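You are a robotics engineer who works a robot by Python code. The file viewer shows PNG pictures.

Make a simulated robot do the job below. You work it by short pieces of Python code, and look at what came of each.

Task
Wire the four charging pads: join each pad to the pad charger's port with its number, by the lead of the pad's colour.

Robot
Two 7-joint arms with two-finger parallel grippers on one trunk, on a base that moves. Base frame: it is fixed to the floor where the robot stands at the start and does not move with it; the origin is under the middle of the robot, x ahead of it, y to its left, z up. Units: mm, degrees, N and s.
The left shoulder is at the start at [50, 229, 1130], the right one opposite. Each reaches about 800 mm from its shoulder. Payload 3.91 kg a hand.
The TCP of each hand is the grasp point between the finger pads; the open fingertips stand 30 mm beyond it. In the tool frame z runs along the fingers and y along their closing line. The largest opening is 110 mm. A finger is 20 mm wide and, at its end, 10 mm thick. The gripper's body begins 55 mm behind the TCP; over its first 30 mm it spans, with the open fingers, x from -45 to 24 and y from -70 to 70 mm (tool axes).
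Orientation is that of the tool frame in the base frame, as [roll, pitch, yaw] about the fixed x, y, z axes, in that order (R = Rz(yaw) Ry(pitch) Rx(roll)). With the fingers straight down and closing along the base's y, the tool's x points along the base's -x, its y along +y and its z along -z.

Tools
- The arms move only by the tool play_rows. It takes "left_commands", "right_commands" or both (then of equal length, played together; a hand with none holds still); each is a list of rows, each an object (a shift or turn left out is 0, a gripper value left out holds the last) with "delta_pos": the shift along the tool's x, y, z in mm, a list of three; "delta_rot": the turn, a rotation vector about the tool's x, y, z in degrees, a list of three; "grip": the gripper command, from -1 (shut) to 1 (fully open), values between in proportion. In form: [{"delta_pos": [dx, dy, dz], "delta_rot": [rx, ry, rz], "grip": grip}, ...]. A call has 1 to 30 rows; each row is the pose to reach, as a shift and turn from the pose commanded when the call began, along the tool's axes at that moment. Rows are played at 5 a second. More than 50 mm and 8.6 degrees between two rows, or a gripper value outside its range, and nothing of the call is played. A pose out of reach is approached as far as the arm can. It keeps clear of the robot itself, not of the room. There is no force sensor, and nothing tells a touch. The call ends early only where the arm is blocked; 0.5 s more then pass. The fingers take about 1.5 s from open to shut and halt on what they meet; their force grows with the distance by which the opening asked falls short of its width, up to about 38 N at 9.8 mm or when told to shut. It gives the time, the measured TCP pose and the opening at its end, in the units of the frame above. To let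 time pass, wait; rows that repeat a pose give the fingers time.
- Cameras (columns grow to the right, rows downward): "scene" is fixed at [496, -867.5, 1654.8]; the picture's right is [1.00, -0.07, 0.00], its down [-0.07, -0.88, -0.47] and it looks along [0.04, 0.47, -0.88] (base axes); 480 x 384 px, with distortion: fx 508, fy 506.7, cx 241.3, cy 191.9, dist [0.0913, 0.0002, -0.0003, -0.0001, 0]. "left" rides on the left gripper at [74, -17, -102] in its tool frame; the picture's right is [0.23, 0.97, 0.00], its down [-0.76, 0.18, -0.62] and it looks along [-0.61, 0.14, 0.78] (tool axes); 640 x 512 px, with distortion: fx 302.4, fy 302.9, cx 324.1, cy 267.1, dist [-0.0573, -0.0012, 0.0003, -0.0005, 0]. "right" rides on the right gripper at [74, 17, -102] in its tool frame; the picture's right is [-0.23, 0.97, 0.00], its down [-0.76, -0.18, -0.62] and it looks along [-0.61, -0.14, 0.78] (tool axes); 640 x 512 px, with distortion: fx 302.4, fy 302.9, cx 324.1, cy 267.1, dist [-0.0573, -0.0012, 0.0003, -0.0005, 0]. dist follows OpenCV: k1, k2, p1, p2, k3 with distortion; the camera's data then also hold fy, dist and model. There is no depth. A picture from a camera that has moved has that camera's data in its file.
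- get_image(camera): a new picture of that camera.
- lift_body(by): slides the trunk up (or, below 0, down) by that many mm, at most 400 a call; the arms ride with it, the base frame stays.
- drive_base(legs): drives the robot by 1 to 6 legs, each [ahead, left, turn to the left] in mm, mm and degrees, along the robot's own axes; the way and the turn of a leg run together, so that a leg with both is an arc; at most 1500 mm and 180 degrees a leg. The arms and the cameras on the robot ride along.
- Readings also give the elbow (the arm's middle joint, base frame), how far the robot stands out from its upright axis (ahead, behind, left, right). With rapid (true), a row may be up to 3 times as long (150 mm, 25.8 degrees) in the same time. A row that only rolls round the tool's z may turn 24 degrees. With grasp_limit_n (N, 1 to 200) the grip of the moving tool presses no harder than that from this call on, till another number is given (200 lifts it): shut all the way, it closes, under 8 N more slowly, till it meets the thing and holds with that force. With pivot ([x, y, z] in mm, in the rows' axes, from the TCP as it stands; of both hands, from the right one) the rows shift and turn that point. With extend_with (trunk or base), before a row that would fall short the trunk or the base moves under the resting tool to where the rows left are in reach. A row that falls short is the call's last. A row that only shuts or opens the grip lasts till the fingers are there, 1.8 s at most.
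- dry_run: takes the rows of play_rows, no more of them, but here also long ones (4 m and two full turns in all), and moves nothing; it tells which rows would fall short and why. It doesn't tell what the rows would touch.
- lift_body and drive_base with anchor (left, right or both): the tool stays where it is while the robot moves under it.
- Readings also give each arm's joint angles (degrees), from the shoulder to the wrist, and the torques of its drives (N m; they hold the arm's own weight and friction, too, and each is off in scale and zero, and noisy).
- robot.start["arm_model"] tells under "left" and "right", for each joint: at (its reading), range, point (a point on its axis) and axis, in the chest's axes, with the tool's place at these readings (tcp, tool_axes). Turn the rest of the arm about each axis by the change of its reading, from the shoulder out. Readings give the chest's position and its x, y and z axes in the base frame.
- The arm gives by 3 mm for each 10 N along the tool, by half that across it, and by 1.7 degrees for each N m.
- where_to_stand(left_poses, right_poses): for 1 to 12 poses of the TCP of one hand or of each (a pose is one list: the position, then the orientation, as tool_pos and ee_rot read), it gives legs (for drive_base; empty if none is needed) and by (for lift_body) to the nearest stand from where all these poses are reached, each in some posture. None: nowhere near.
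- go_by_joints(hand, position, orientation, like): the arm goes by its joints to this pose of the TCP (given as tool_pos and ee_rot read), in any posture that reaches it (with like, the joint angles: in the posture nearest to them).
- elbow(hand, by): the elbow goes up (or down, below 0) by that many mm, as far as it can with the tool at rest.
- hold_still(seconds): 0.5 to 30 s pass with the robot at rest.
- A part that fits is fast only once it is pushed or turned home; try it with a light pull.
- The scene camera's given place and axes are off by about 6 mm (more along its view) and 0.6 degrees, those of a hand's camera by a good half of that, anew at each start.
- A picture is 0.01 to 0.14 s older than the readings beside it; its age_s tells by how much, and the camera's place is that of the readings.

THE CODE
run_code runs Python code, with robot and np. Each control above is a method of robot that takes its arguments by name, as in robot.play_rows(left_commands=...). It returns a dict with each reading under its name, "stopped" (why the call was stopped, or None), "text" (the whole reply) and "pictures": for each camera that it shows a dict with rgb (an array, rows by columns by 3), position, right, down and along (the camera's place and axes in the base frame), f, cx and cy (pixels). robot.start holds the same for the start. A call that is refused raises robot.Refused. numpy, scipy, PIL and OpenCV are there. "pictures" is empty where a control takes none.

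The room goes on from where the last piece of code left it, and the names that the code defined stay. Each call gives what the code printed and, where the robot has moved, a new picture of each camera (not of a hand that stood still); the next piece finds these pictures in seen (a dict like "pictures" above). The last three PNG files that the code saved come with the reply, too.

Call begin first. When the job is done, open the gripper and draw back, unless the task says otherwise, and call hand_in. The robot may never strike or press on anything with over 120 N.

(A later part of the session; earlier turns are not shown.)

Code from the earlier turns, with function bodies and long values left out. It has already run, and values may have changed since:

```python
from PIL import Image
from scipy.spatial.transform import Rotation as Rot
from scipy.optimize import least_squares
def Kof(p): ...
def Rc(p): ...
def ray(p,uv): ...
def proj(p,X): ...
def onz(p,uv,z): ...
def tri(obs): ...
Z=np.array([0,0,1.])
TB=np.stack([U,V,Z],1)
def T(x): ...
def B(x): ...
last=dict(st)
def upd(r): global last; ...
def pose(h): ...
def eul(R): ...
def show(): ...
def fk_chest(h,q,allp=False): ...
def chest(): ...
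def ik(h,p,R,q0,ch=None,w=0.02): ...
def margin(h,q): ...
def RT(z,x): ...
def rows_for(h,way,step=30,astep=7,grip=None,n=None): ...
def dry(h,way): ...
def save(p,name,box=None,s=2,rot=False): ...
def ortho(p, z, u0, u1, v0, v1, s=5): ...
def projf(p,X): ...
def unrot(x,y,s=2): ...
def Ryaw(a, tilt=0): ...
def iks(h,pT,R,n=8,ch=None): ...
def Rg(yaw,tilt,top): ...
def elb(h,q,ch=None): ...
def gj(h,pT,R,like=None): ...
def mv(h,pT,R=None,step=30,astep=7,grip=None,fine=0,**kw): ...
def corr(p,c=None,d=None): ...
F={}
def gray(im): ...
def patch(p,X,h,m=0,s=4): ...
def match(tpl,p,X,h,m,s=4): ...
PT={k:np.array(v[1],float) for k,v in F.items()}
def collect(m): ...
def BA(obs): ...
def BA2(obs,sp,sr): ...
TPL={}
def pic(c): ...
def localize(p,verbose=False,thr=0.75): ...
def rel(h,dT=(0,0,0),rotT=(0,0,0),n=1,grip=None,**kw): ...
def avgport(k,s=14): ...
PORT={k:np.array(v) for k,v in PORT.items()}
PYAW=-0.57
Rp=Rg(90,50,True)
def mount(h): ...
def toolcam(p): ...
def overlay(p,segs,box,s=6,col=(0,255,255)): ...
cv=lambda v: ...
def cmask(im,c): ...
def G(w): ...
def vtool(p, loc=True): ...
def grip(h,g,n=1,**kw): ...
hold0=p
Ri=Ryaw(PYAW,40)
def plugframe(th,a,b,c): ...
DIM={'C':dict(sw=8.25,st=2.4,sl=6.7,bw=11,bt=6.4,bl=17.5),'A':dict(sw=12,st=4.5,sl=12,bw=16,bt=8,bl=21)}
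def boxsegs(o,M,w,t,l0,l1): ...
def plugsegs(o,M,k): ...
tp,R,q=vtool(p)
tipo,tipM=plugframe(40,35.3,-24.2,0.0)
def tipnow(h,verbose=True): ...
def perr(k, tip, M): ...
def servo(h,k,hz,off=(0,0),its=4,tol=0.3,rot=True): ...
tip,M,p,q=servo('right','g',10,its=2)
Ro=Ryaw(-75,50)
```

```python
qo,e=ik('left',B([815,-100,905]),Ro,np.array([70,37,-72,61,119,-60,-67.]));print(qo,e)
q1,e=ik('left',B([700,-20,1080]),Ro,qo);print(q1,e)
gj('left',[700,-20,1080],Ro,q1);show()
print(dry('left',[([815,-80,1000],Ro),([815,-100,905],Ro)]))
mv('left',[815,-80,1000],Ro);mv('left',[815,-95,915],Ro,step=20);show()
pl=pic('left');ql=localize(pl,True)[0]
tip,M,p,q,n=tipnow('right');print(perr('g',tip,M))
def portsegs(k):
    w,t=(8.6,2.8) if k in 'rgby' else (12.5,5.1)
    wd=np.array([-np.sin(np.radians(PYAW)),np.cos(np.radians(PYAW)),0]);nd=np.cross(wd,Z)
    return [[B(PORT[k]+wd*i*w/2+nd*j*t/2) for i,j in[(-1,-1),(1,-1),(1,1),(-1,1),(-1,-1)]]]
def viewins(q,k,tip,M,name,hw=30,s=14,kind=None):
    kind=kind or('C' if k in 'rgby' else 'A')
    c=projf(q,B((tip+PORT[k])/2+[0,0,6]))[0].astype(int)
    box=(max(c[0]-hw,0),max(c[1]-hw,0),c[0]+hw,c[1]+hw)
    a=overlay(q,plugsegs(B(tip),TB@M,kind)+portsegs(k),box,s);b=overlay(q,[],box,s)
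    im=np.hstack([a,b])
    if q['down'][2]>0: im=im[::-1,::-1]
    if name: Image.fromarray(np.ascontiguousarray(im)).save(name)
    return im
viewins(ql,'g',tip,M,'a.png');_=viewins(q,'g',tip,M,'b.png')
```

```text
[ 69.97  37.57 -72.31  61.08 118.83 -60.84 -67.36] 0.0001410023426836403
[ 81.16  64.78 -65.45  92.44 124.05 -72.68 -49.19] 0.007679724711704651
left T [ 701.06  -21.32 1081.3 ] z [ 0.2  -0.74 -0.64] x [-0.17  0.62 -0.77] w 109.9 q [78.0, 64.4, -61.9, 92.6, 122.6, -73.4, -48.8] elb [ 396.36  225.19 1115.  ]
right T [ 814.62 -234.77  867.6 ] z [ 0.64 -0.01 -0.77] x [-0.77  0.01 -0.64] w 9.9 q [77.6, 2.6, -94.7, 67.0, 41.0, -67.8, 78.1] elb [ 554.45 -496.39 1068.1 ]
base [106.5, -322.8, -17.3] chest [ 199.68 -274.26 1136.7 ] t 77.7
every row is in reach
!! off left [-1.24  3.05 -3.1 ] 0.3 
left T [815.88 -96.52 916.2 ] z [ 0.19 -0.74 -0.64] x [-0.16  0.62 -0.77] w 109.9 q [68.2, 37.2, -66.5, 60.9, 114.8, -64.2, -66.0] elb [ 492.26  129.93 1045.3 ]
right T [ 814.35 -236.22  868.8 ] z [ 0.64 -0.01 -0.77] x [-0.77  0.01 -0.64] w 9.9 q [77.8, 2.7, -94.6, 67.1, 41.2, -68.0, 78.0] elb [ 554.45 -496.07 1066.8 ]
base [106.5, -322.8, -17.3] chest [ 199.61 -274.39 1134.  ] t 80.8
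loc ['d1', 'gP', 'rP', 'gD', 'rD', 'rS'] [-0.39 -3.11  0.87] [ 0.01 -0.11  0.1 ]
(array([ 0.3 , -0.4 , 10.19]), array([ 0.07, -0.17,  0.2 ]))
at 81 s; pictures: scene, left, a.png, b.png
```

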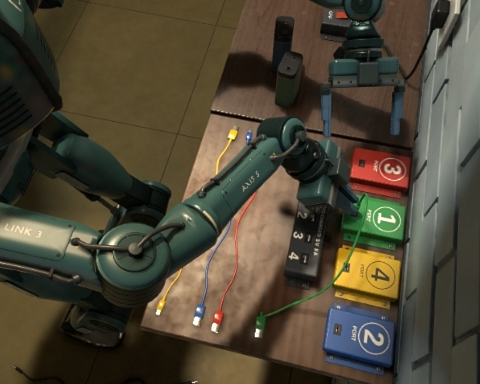

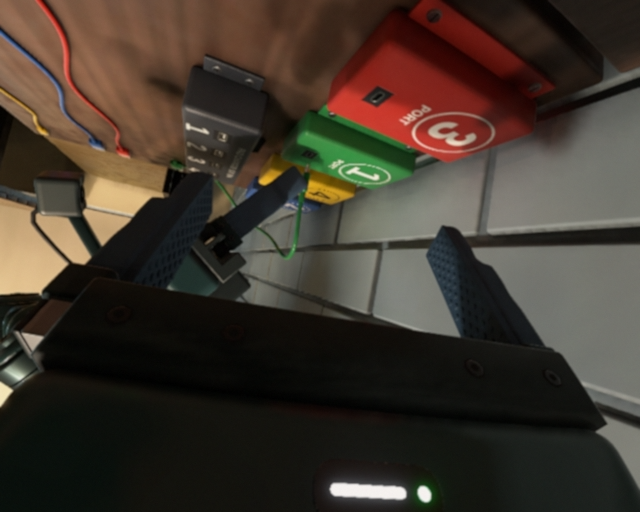

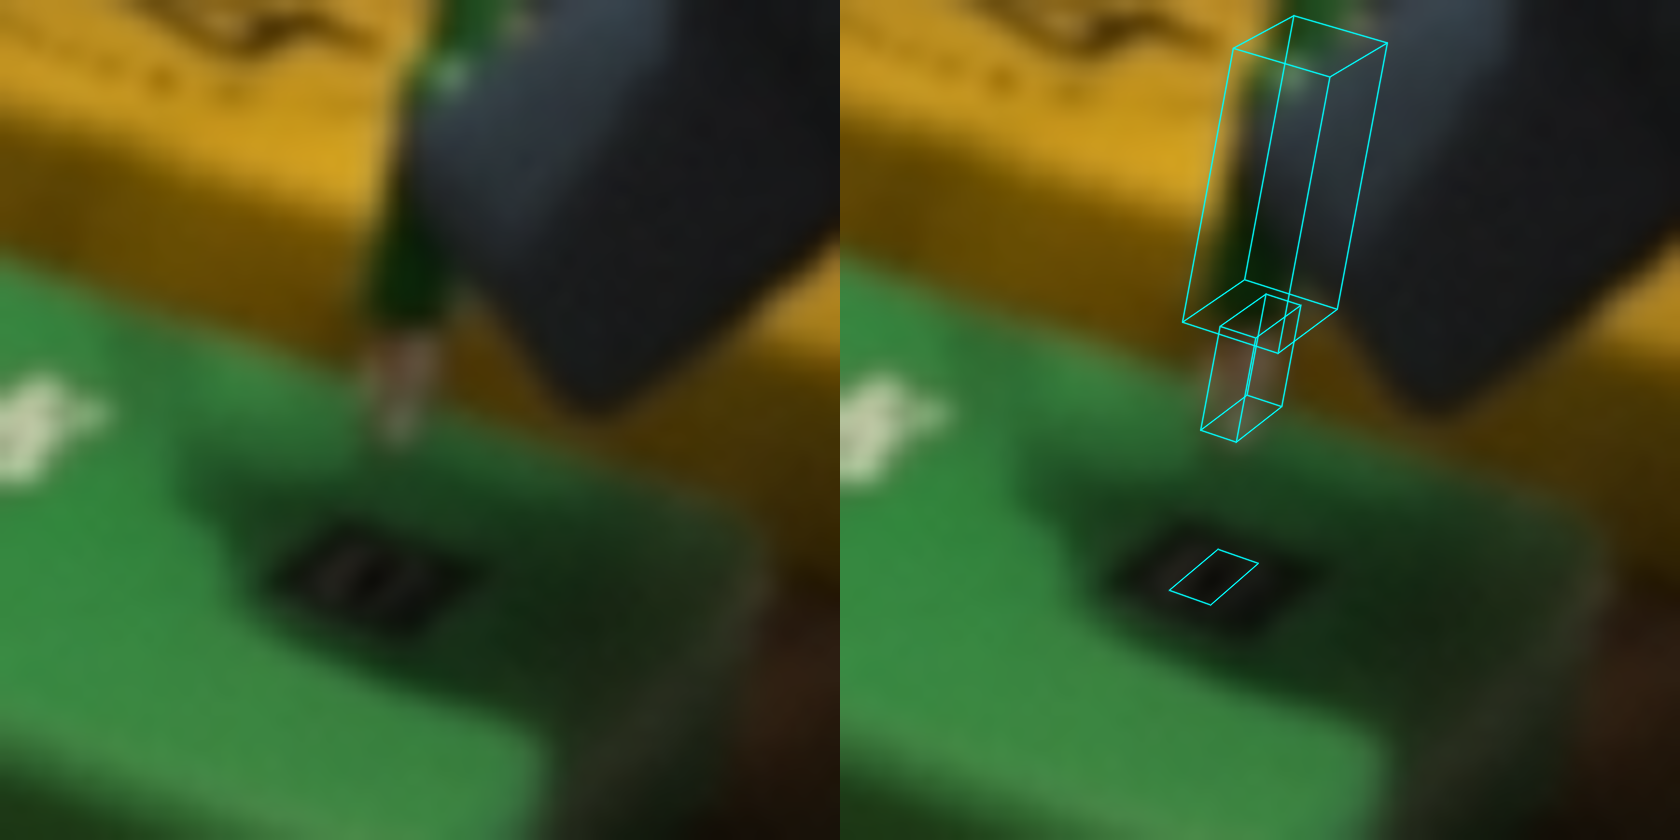

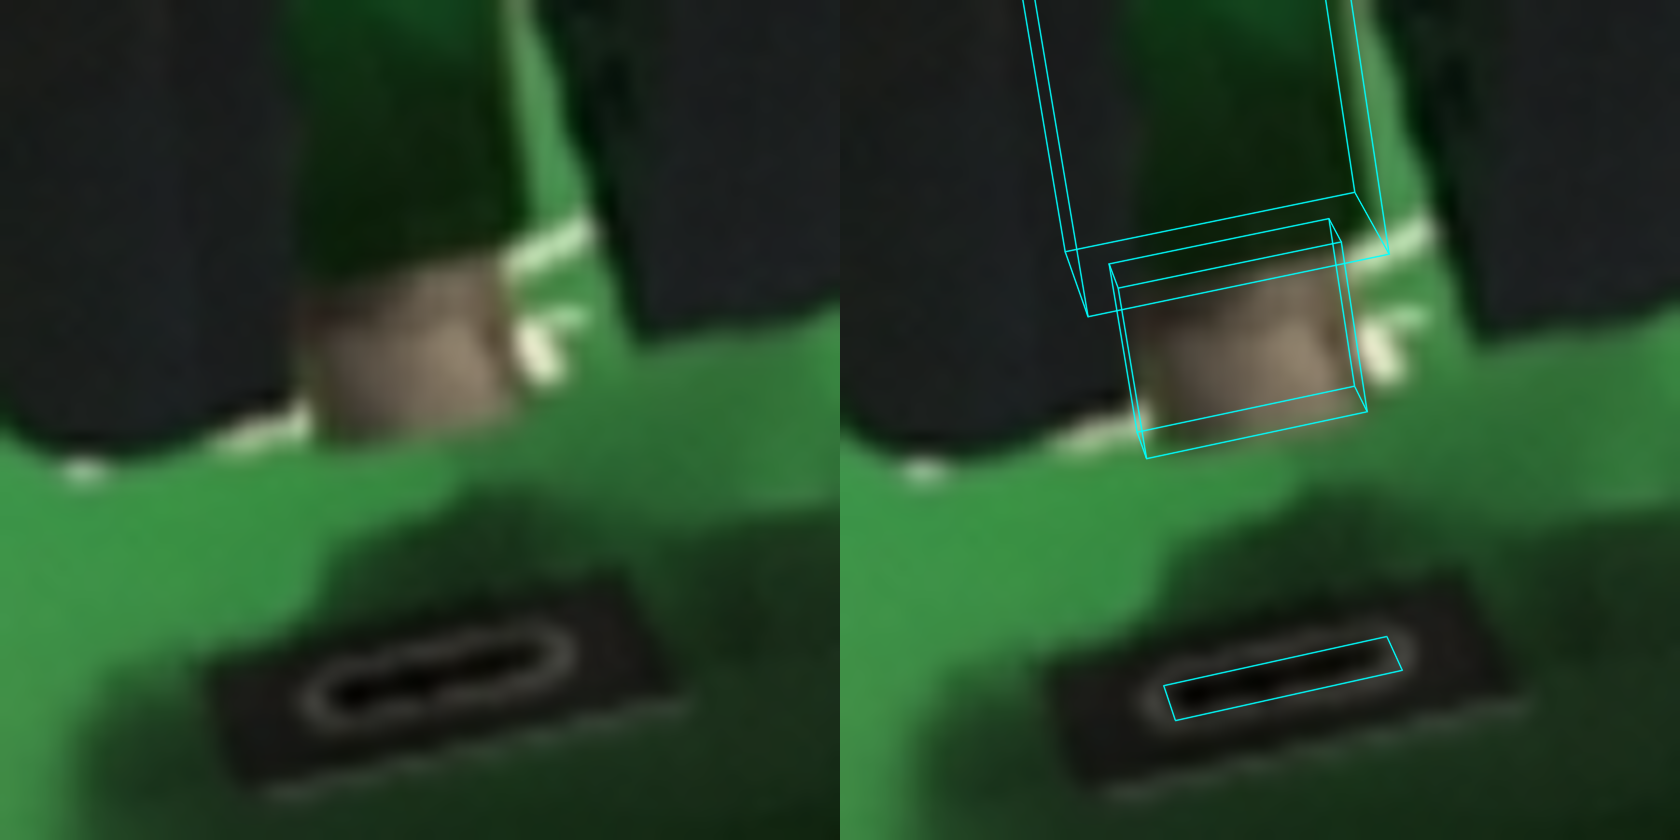

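```python
tip,M,p,q=servo('right','g',2.0,its=4,tol=0.25)
def push(h,k,dz,n=1,lat=(0,0)):
    rel(h,(lat[0],lat[1],-dz),n=n);tip,M,p,q,nn=tipnow(h);e,rv=perr(k,tip,M);print('  push',dz,'tip',e,'rot',rv,nn,'w',last[h+'_width']);return tip,M,q,e
for i in range(3): tip,M,q,e=push('right','g',1.5)
pl=pic('left');ql=localize(pl)[0]
viewins(ql,'g',tip,M,'a.png');_=viewins(q,'g',tip,M,'b.png')
```

```text
tip [ 0.3  -0.4  10.19] rot [ 0.07 -0.17  0.2 ] n 12
  tip [-0.75 -0.47  1.58] rot [ 0.07 -0.19  0.19] n 11
  tip [-0.65  0.68  1.5 ] rot [ 0.08 -0.26  0.23] n 9
  tip [0.7  0.03 2.66] rot [ 0.05 -0.18  0.2 ] n 11
  tip [ 0.86 -0.2   1.67] rot [ 0.05 -0.15  0.22] n 9
  push 1.5 tip [ 0.74 -0.1   0.77] rot [0.14 0.07 0.27] 10 w 9.8
  push 1.5 tip [0.73 0.14 0.42] rot [0.09 0.08 0.19] 11 w 9.8
  push 1.5 tip [ 0.76  0.3  -0.27] rot [0.07 0.31 0.17] 11 w 9.8
at 84 s; pictures: scene, right, a.png, b.png
```

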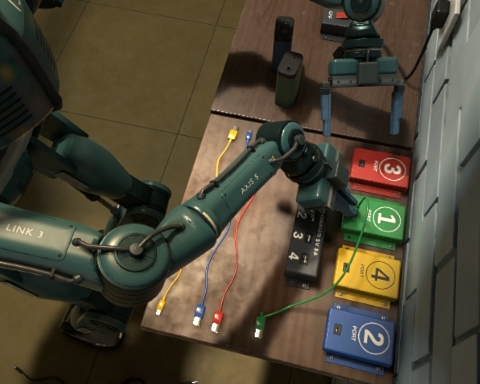

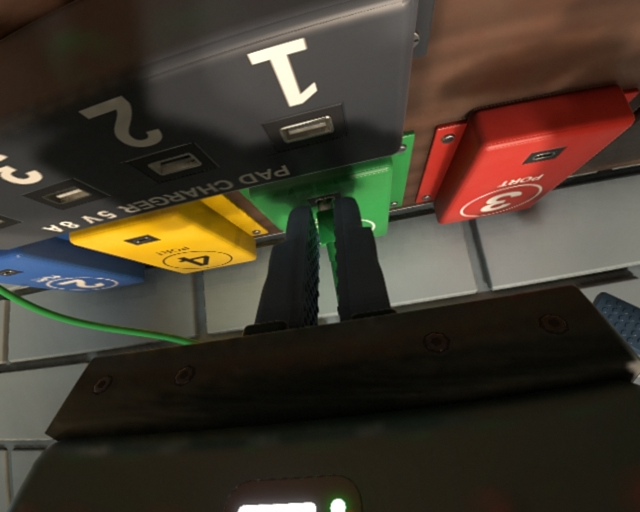

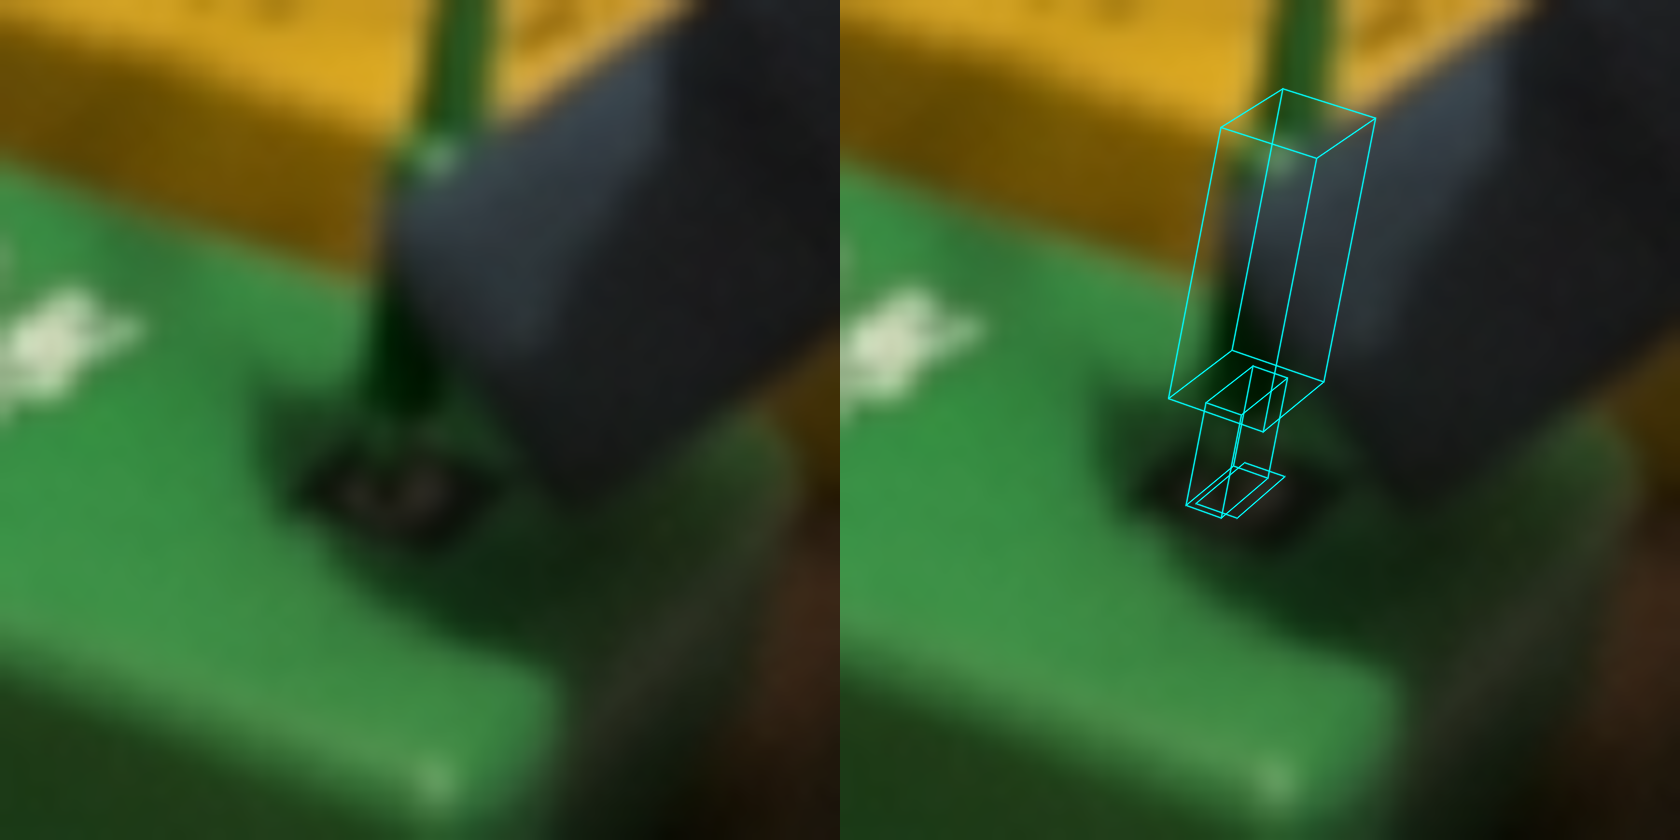

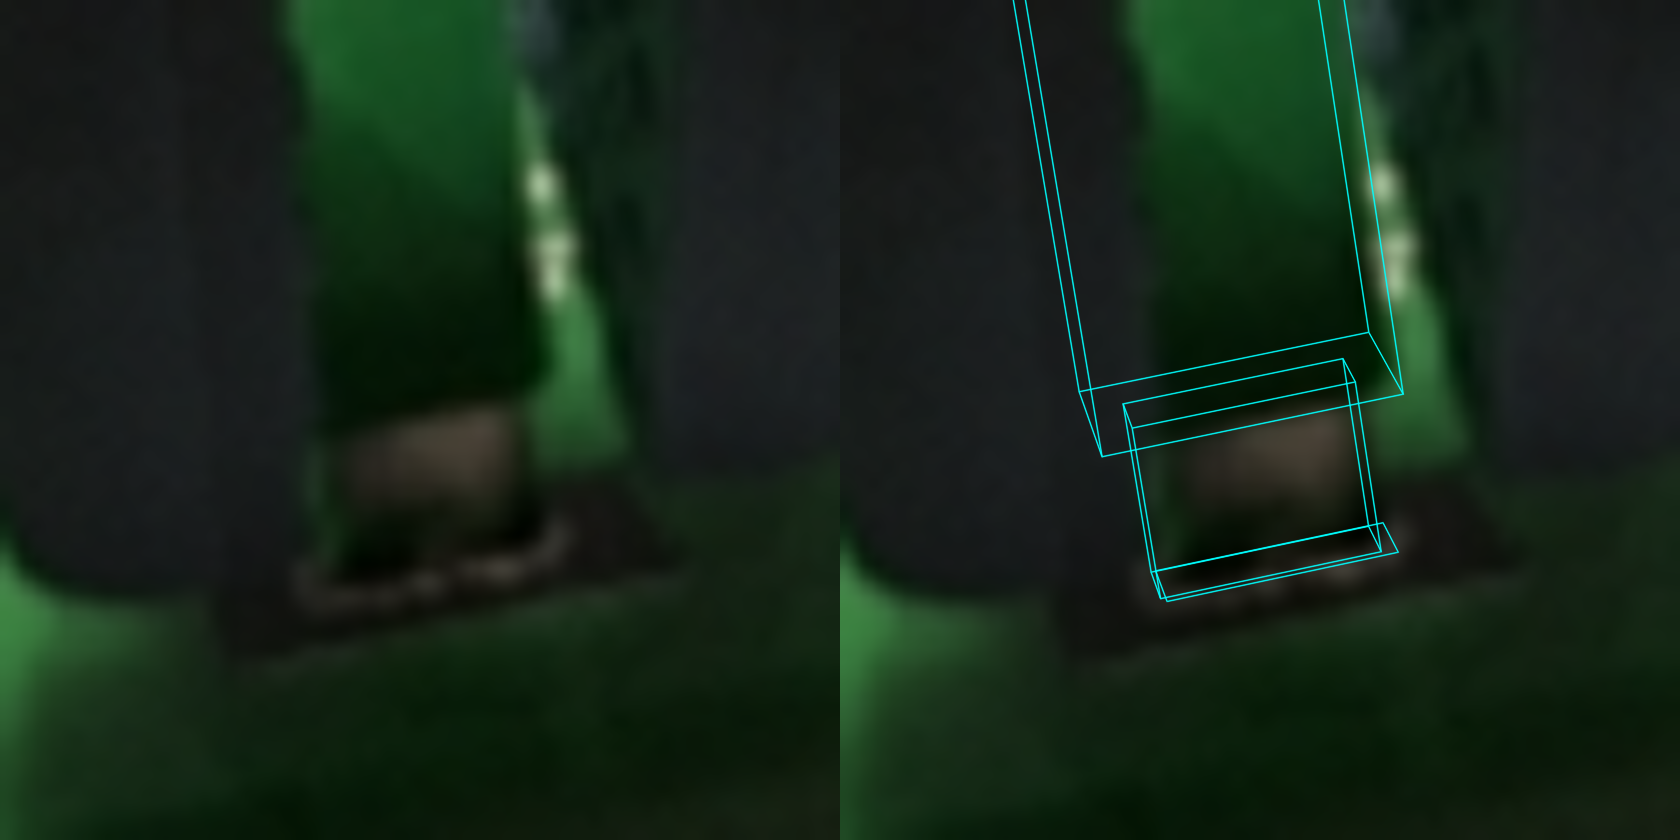

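```python
tip,M,q,e=push('right','g',-0.5,lat=(-0.8,0))
tip,M,q,e=push('right','g',0.5,lat=(-0.5,0))
tip,M,q,e=push('right','g',1.0,lat=(0,0))
pl=pic('left');ql=localize(pl)[0]
viewins(ql,'g',tip,M,'a.png',s=10);_=viewins(q,'g',tip,M,'b.png',s=10)
```

```text
push -0.5 tip [ 0.75  0.3  -0.33] rot [0.07 0.36 0.18] 11 w 9.8
  push 0.5 tip [ 0.74  0.31 -0.33] rot [0.07 0.36 0.17] 11 w 9.8
  push 1.0 tip [ 0.7   0.31 -0.33] rot [0.04 0.42 0.18] 11 w 9.8
at 85 s; pictures: scene, a.png, b.png
```

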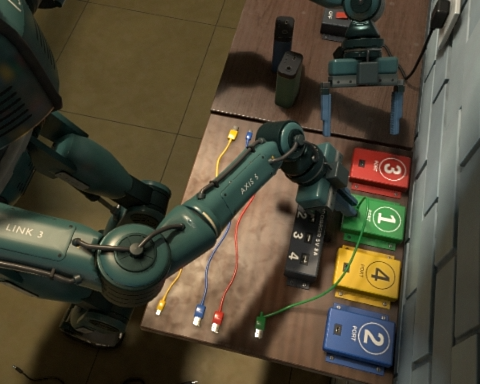

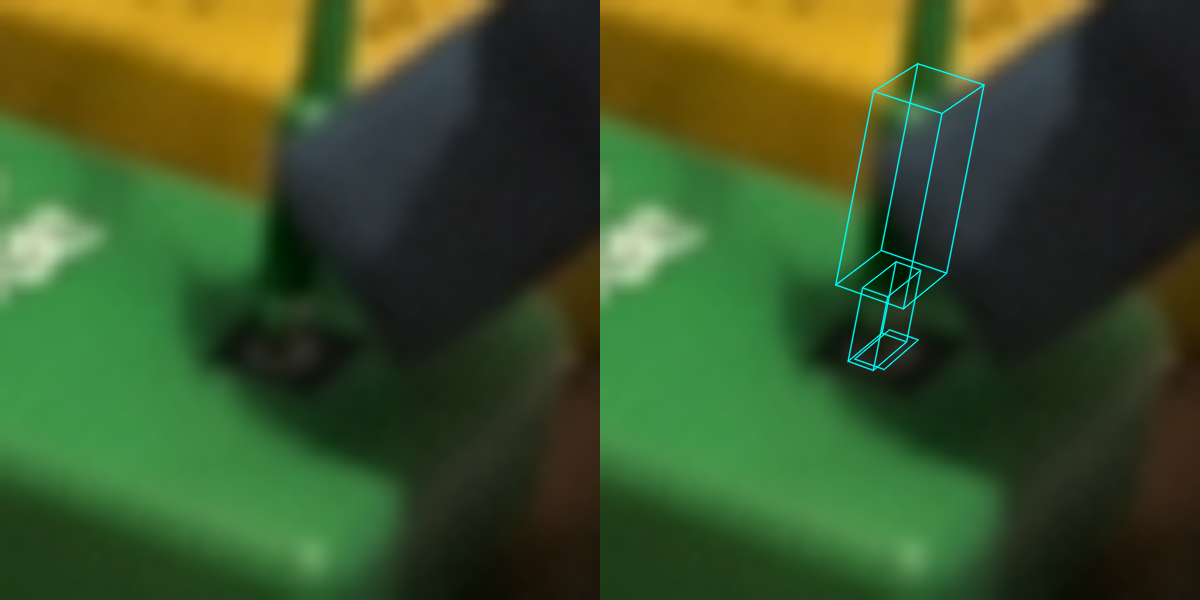

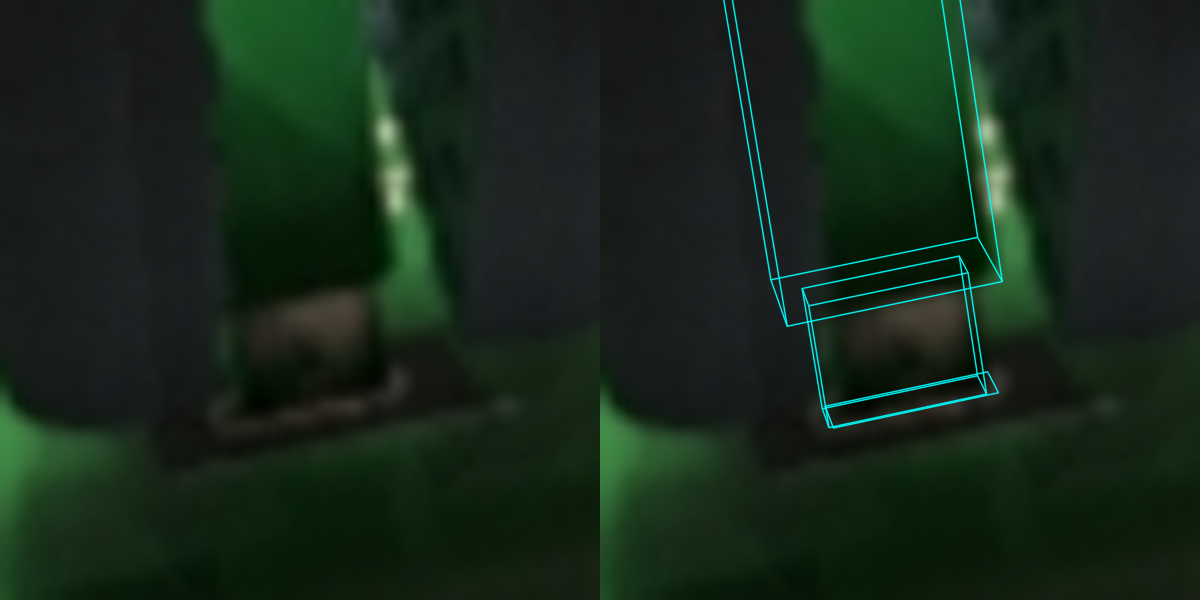

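```python
def descend(h,k,hz,off=(0,0),dz=1.5,gain=0.8,maxn=12):
    tip,M,p,q,n=tipnow(h);e,rv=perr(k,tip,M);print('  start',e,rv,n)
    for i in range(maxn):
        if e[2]<=hz+0.4:break
        lat=np.clip((np.array(off)-e[:2])*gain,-1.5,1.5)
        tip,M,q,e=push(h,k,min(dz,max(e[2]-hz,0.7)),lat=lat)
    return tip,M,q,e
rel('right',(0.3,0,12),n=2)
tip,M,q,e=descend('right','g',1.2)
pl=pic('left');ql=localize(pl)[0]
viewins(ql,'g',tip,M,'a.png',s=10);_=viewins(q,'g',tip,M,'b.png',s=10)
```

```text
start [-0.79  0.1   7.87] [ 0.05 -0.27  0.2 ] 13
  push 1.5 tip [-0.69 -0.24  7.13] rot [ 0.07 -0.21  0.23] 13 w 9.8
  push 1.5 tip [ 0.23 -0.02  5.67] rot [ 0.1  -0.15  0.17] 13 w 9.8
  push 1.5 tip [ 0.19 -0.3   3.94] rot [ 0.08 -0.18  0.21] 11 w 9.8
  push 1.5 tip [-0.06  0.69  2.32] rot [ 0.07 -0.21  0.19] 11 w 9.8
  push 1.1210445047031954 tip [-0.11 -0.14  1.31] rot [ 0.02 -0.21  0.16] 11 w 9.8
at 89 s; pictures: scene, a.png, b.png
```

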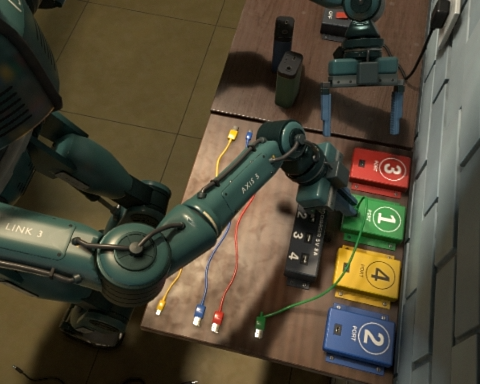

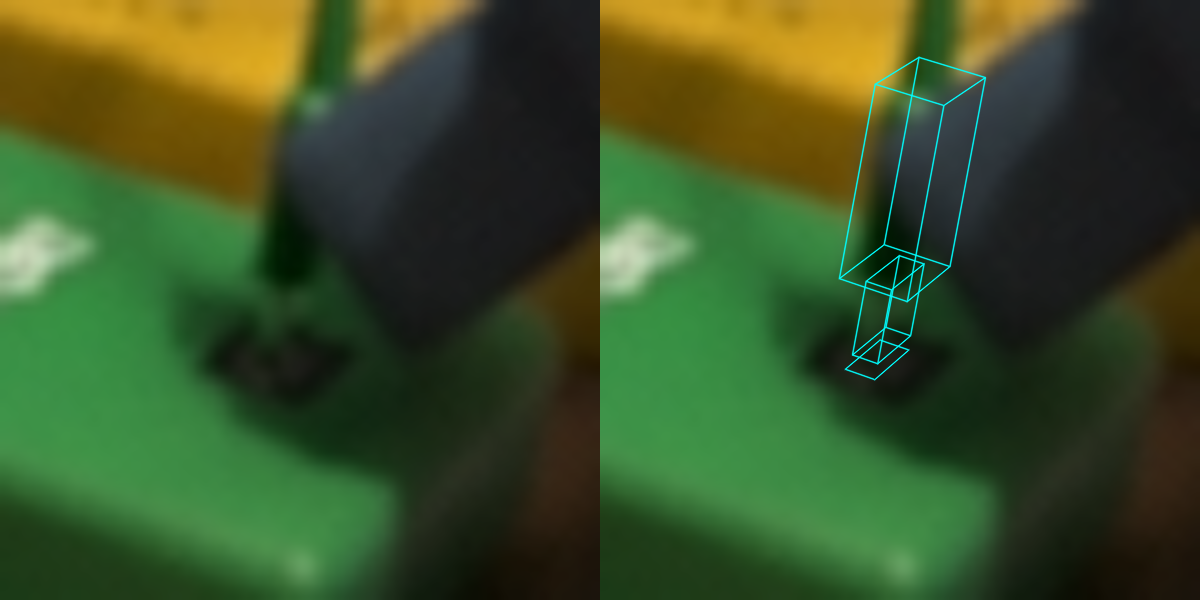

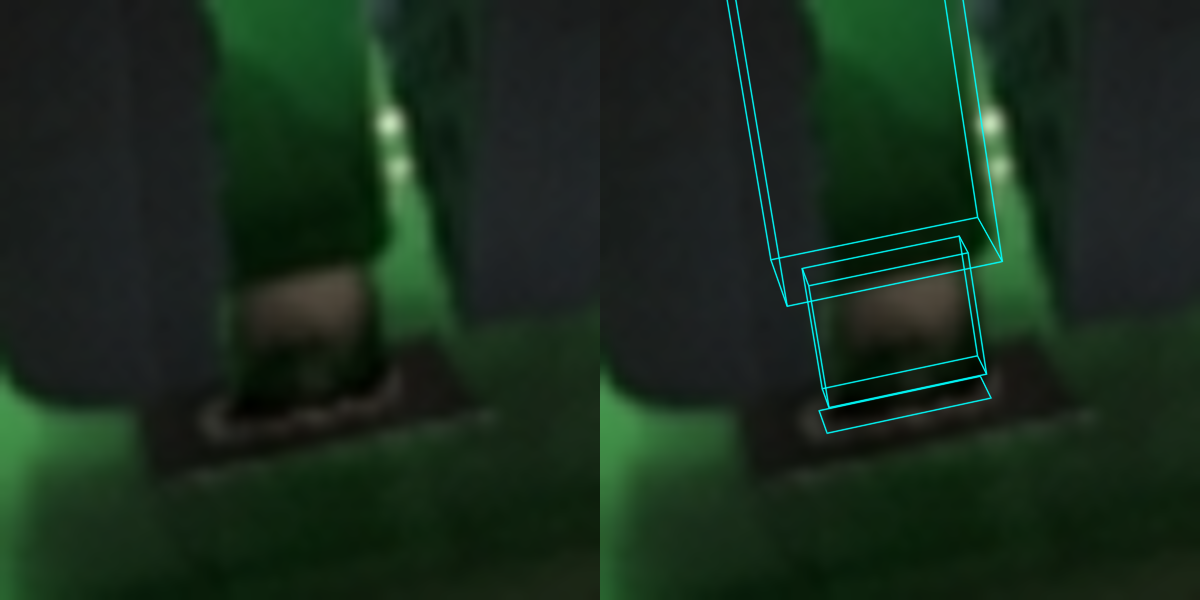

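```python
for i in range(4): tip,M,q,e=push('right','g',1.5)
pl=pic('left');ql=localize(pl)[0]
viewins(ql,'g',tip,M,'a.png',s=10);_=viewins(q,'g',tip,M,'b.png',s=10)
```

```text
push 1.5 tip [-0.1  -0.35  0.57] rot [ 0.04 -0.07  0.23] 10 w 9.8
  push 1.5 tip [-0.09 -0.35  0.53] rot [0.05 0.02 0.24] 10 w 9.8
  push 1.5 tip [-0.09 -0.32  0.32] rot [0.06 0.21 0.24] 11 w 9.8
  push 1.5 tip [-0.08 -0.31  0.3 ] rot [0.04 0.43 0.26] 9 w 9.8
at 91 s; pictures: scene, a.png, b.png
```

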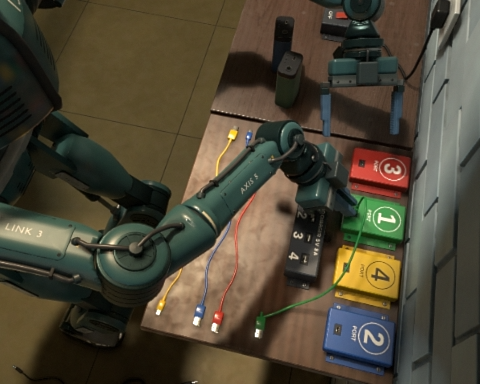

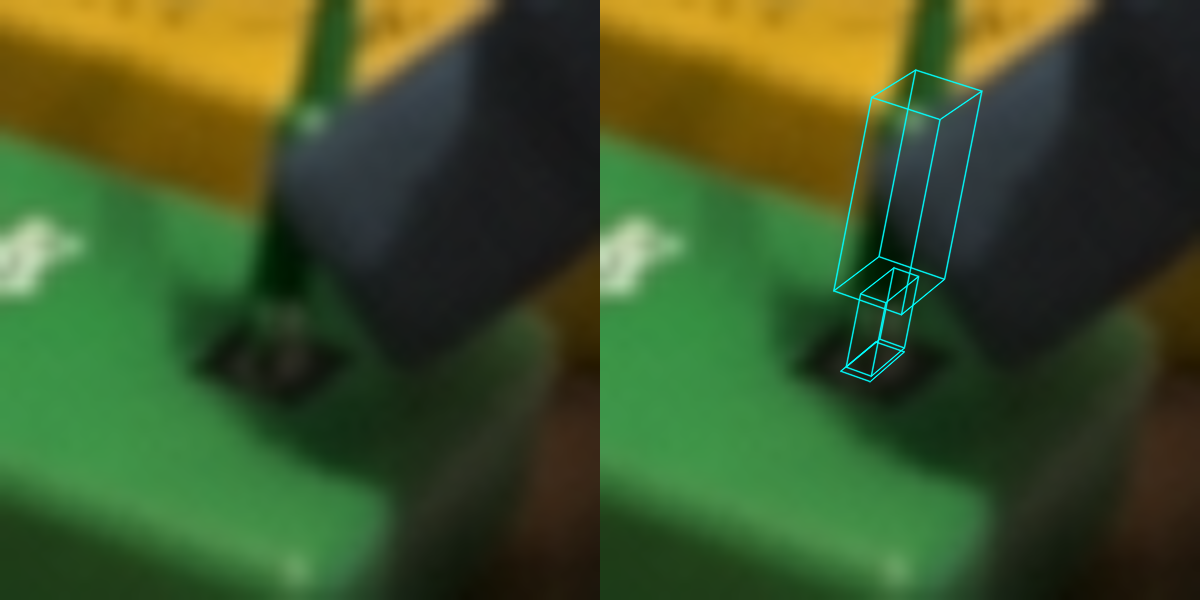

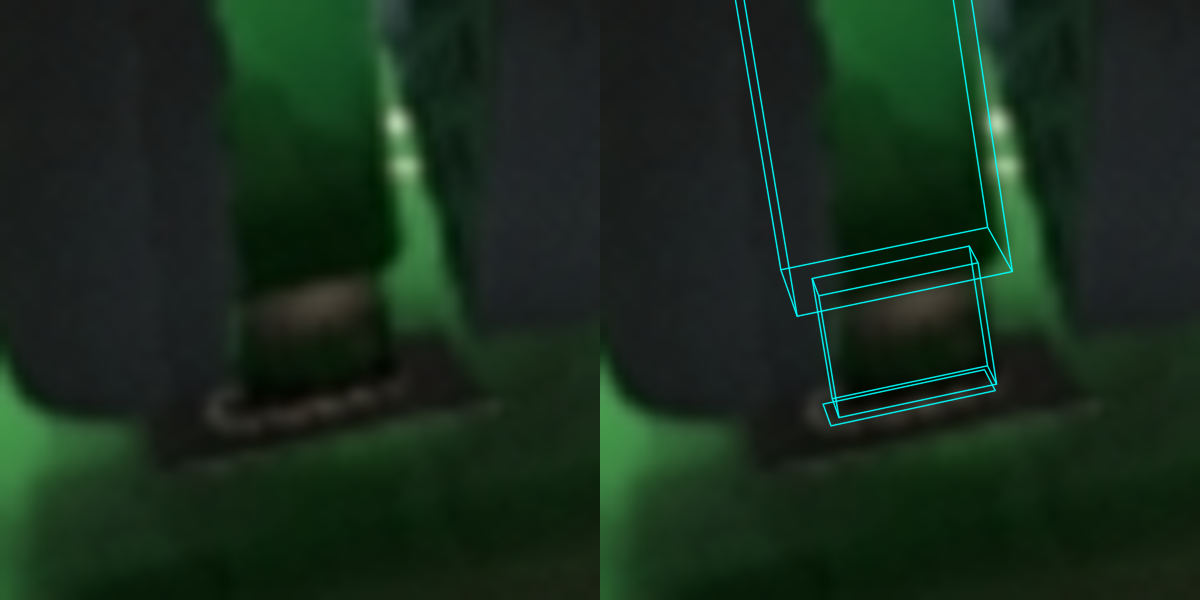

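```python
def jac(h):
    c,C=chest();p,R,pts,axs=fk_chest(h,last[h+'_joint angles'],True)
    return np.array([T(C@np.cross(a,p-o))/1000 for a,o in zip(axs,pts)])
def tq(h): return np.array(last[h+'_joint torques'])
TQ0={}
def force(h):
    return np.linalg.lstsq(jac(h),tq(h)-TQ0[h],rcond=None)[0]
def push(h,k,dz,n=1,lat=(0,0)):
    rel(h,(lat[0],lat[1],-dz),n=n);tip,M,p,q,nn=tipnow(h);e,rv=perr(k,tip,M)
    print('  push %.1f'%dz,np.round(lat,1),'tip',e,'rot',rv,nn,'F',force(h).round(0) if h in TQ0 else '');return tip,M,q,e
t_pressed=tq('right')
rel('right',(0.7,0.4,12),n=2)
tip,M,q,e=descend('right','g',1.4,off=(0.7,0.15))
TQ0['right']=tq('right');print('earlier force',np.linalg.lstsq(jac('right'),t_pressed-TQ0['right'],rcond=None)[0])
_=viewins(q,'g',tip,M,'b.png',s=10)
```

```text
start [-0.51  0.35  6.68] [ 0.08 -0.22  0.19] 13
  push 1.5 [ 1.  -0.2] tip [ 0.96 -0.4   5.87] rot [ 0.07 -0.22  0.23] 12 F 
  push 1.5 [-0.2  0.4] tip [0.6  0.53 4.27] rot [ 0.08 -0.19  0.2 ] 12 F 
  push 1.5 [ 0.1 -0.3] tip [ 1.86 -0.38  3.11] rot [ 0.07 -0.21  0.22] 10 F 
  push 1.5 [-0.9  0.4] tip [0.46 0.51 1.71] rot [ 0.07 -0.19  0.19] 11 F 
earlier force [-2.47 -1.49 -6.5 ]
at 94 s; pictures: scene, b.png
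```

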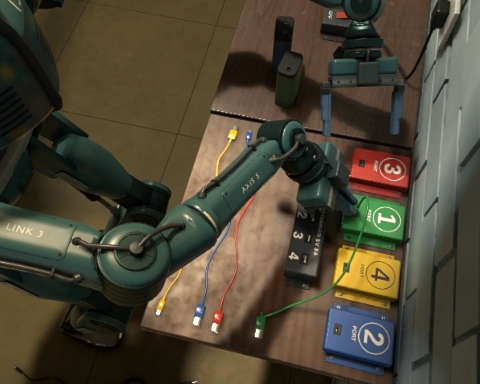

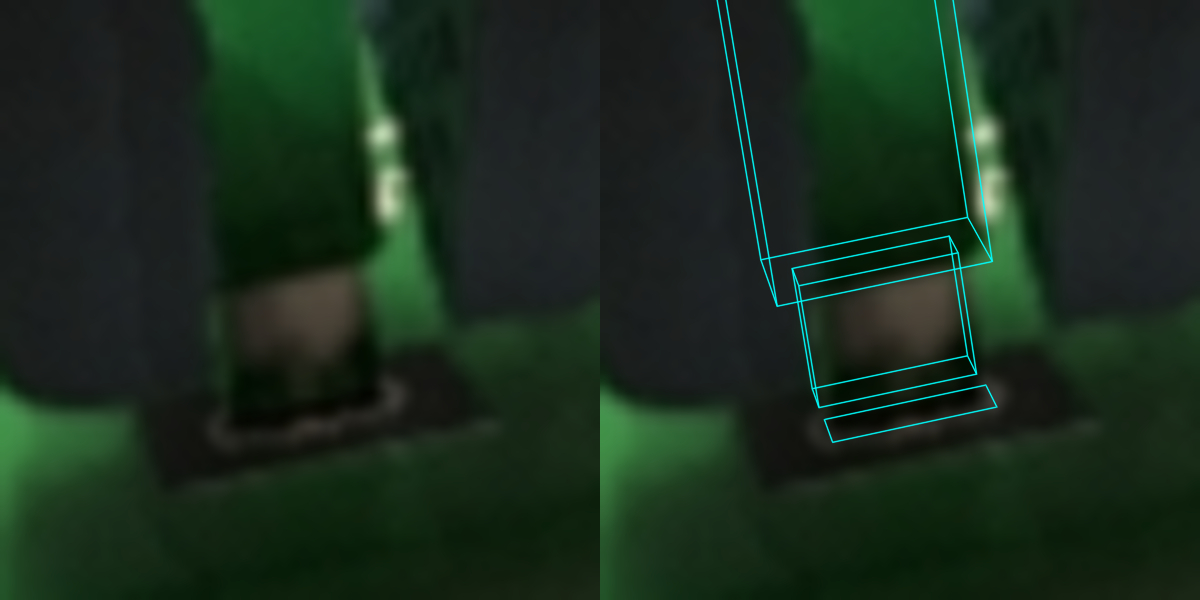

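```python
for i in range(6):
    tip,M,q,e=push('right','g',1.5,lat=(0,-0.3) if i==0 else (0,0))
    if force('right')[2]<-12:break
pl=pic('left');ql=localize(pl)[0]
viewins(ql,'g',tip,M,'a.png',s=10);_=viewins(q,'g',tip,M,'b.png',s=10)
```

```text
push 1.5 [ 0.  -0.3] tip [0.47 0.11 1.18] rot [ 0.02 -0.15  0.14] 11 F [-2. -2.  1.]
  push 1.5 [0 0] tip [ 0.5  -0.06  0.57] rot [ 0.04 -0.09  0.19] 11 F [-1. -1. -1.]
  push 1.5 [0 0] tip [ 0.46  0.18 -0.25] rot [0.05 0.1  0.17] 11 F [-2. -1. -2.]
  push 1.5 [0 0] tip [ 0.51  0.21 -0.46] rot [0.04 0.23 0.19] 9 F [ 1.  0. -6.]
  push 1.5 [0 0] tip [ 0.49  0.27 -0.95] rot [0.07 0.32 0.2 ] 11 F [ 1.  0. -7.]
  push 1.5 [0 0] tip [ 0.53  0.35 -1.85] rot [0.05 0.49 0.23] 9 F [ 2.  1. -9.]
at 96 s; pictures: scene, right, a.png, b.png
```

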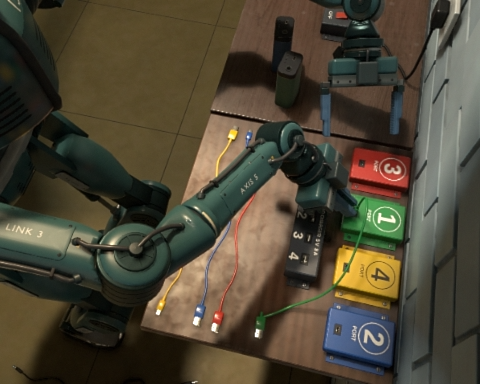

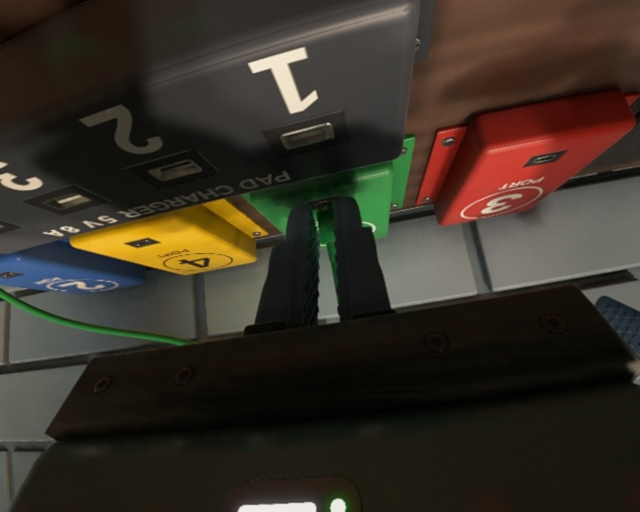

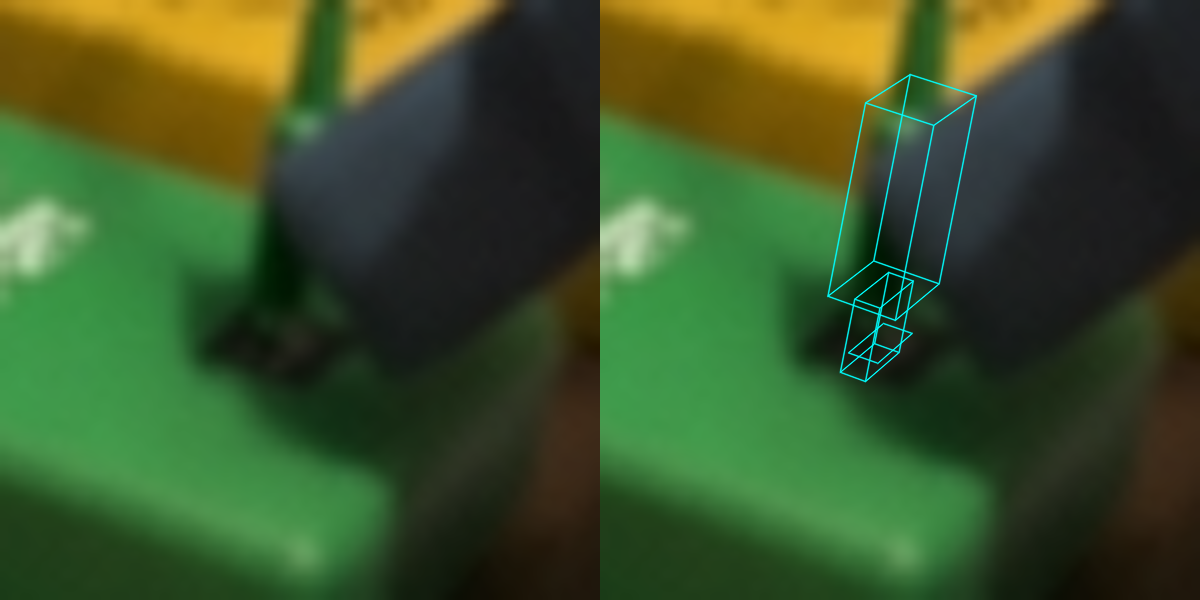

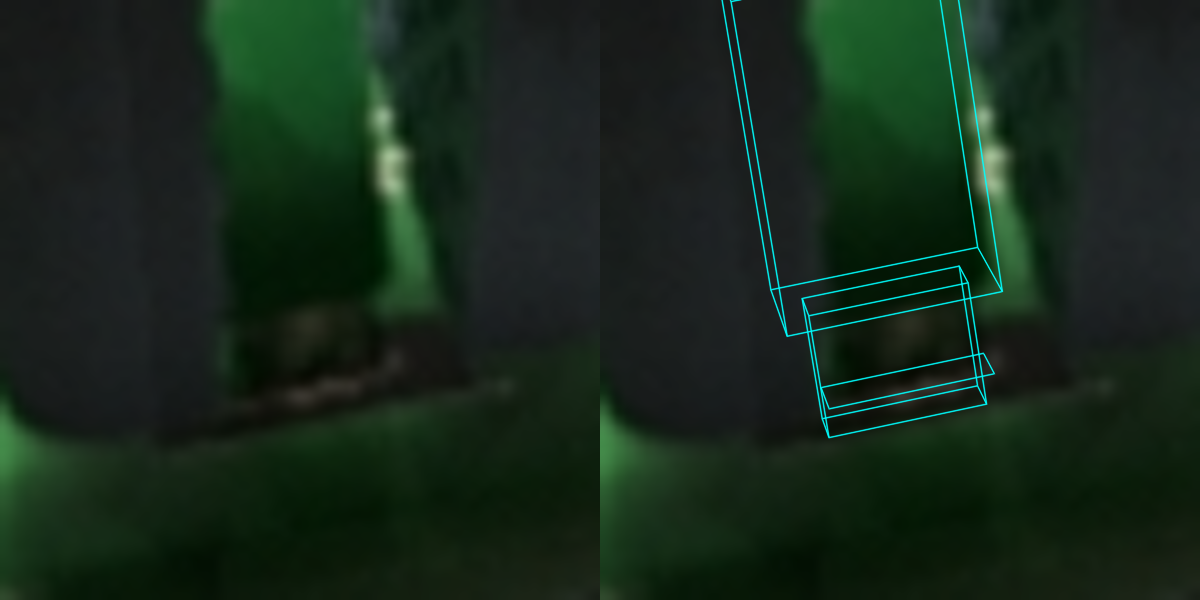

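```python
for i in range(9):
    tip,M,q,e=push('right','g',1.5)
    if force('right')[2]<-22 or e[2]<-6.6:break
pl=pic('left');ql=localize(pl)[0]
viewins(ql,'g',tip,M,'a.png',s=10);_=viewins(q,'g',tip,M,'b.png',s=10)
```

```text
push 1.5 [0 0] tip [ 0.52  0.39 -2.37] rot [-0.02  0.63  0.16] 9 F [  1.  -0. -10.]
  push 1.5 [0 0] tip [ 0.42  0.45 -5.33] rot [-0.06  0.54  0.13] 10 F [ 2.  0. -9.]
  push 1.5 [0 0] tip [ 0.38  0.48 -5.82] rot [-0.07  0.55  0.13] 11 F [ 2. -0. -9.]
  push 1.5 [0 0] tip [ 0.37  0.49 -6.26] rot [-0.08  0.58  0.13] 11 F [  2.   0. -11.]
  push 1.5 [0 0] tip [ 0.4   0.48 -6.38] rot [-0.07  0.71  0.16] 11 F [  4.   1. -13.]
  push 1.5 [0 0] tip [-2.55  0.68 -8.29] rot [-0.15  0.89  0.14] 0 F [  3.   1. -15.]
at 99 s; pictures: scene, right, a.png, b.png
```

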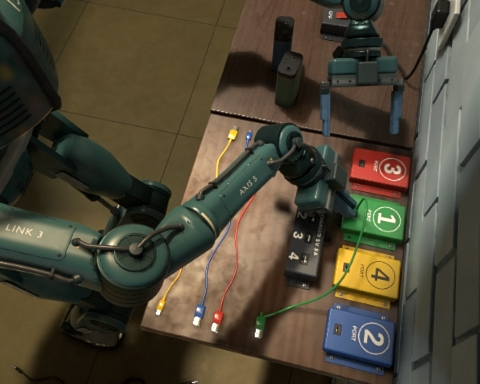

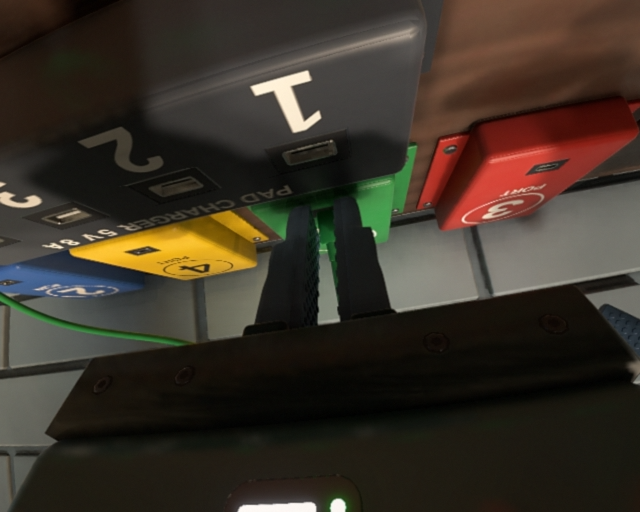

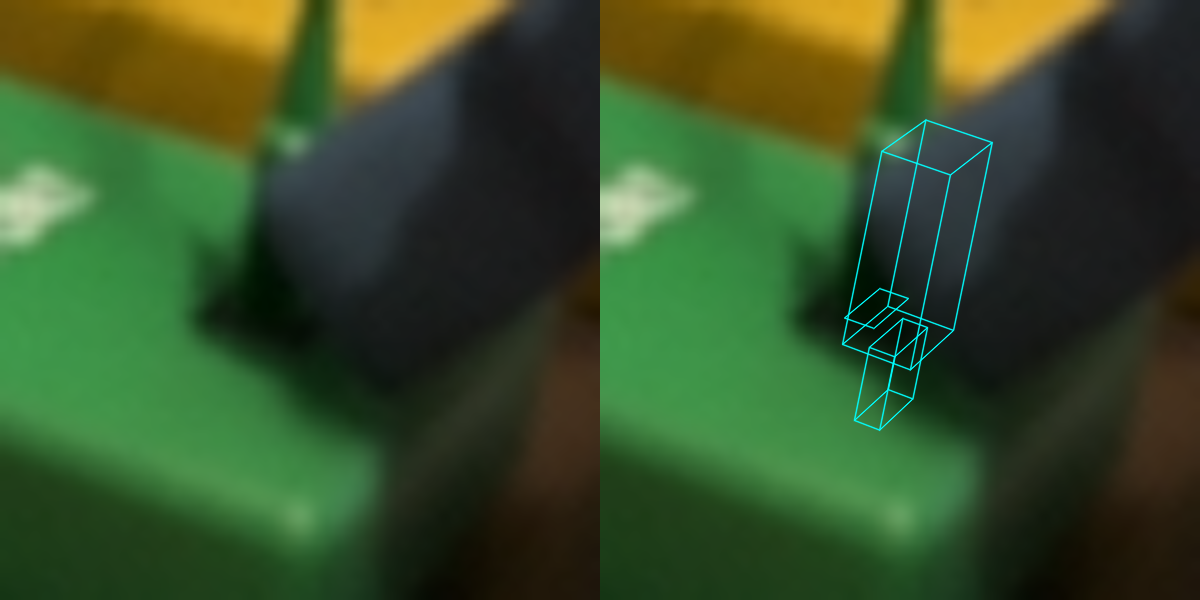

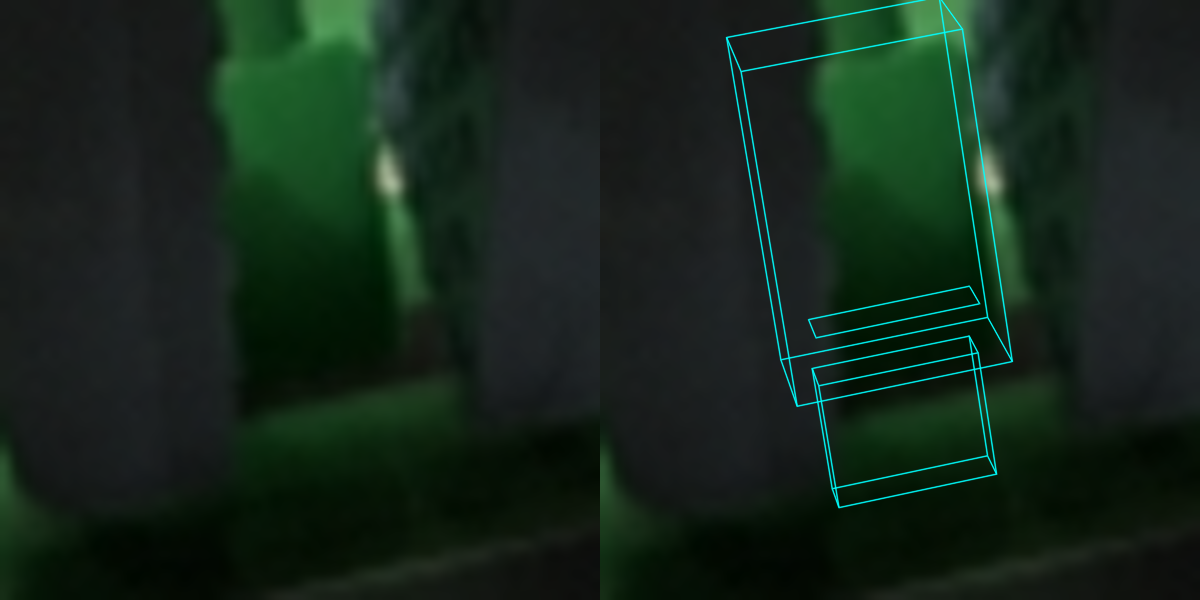

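```python
def localize(p,verbose=False,thr=0.75,ms=(5,2)):
    d=np.zeros(6)
    for m in ms:
        q=corr(p,d=d);ob=[]
        for k,(rv,_,h) in F.items():
            uv=projf(q,B(PT[k]))[0]
            if not(12<uv[0]<628 and 12<uv[1]<330):continue
            X,sc=match(TPL[k],q,PT[k],h,m)
            if sc>thr: ob.append((k,projf(q,B(X))[0]))
        if len(ob)<3 and m==5: return localize(p,verbose,thr,(12,4,2))
        if not ob: return corr(p),d,0
        XX=np.array([PT[k] for k,_ in ob])@TB.T;uu=np.array([u for _,u in ob])
        def f(x):
            e=((projf(corr(p,d=x),XX)-uu)/0.15).ravel();return np.r_[e/(1+e*e/4)**.25,x/np.array([.9]*3+[.12]*3)]
        s=least_squares(f,d);d=s.x
    if verbose:print('loc',[k for k,_ in ob],T(Rc(p)@d[:3]),d[3:])
    return corr(p,d=d),d,len(ob)
push('right','g',0);push('right','g',-5,n=2);push('right','g',-4,n=2);push('right','g',-2);push('right','g',-2);_=push('right','g',-1)
```

```text
push 0.0 [0 0] tip [ 0.41  0.5  -6.44] rot [-0.06  0.97  0.19] 11 F [  1.  -1. -12.]
  push -5.0 [0 0] tip [ 0.39  0.5  -6.45] rot [-0.02  0.55  0.12] 11 F [-2. -2. -4.]
  push -4.0 [0 0] tip [ 0.34  0.49 -6.45] rot [-0.    0.11  0.03] 11 F [-2. -3.  1.]
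  push -2.0 [0 0] tip [ 0.31  0.49 -6.44] rot [ 0.03 -0.15  0.12] 11 F [-2. -2.  4.]
  push -2.0 [0 0] tip [ 0.29  0.48 -6.4 ] rot [-0.05 -0.46  0.07] 11 F [-4. -5.  8.]
  push -1.0 [0 0] tip [ 0.27  0.45 -6.3 ] rot [-0.1  -0.59  0.07] 10 F [-5. -6. 10.]
at 101 s; pictures: scene
```

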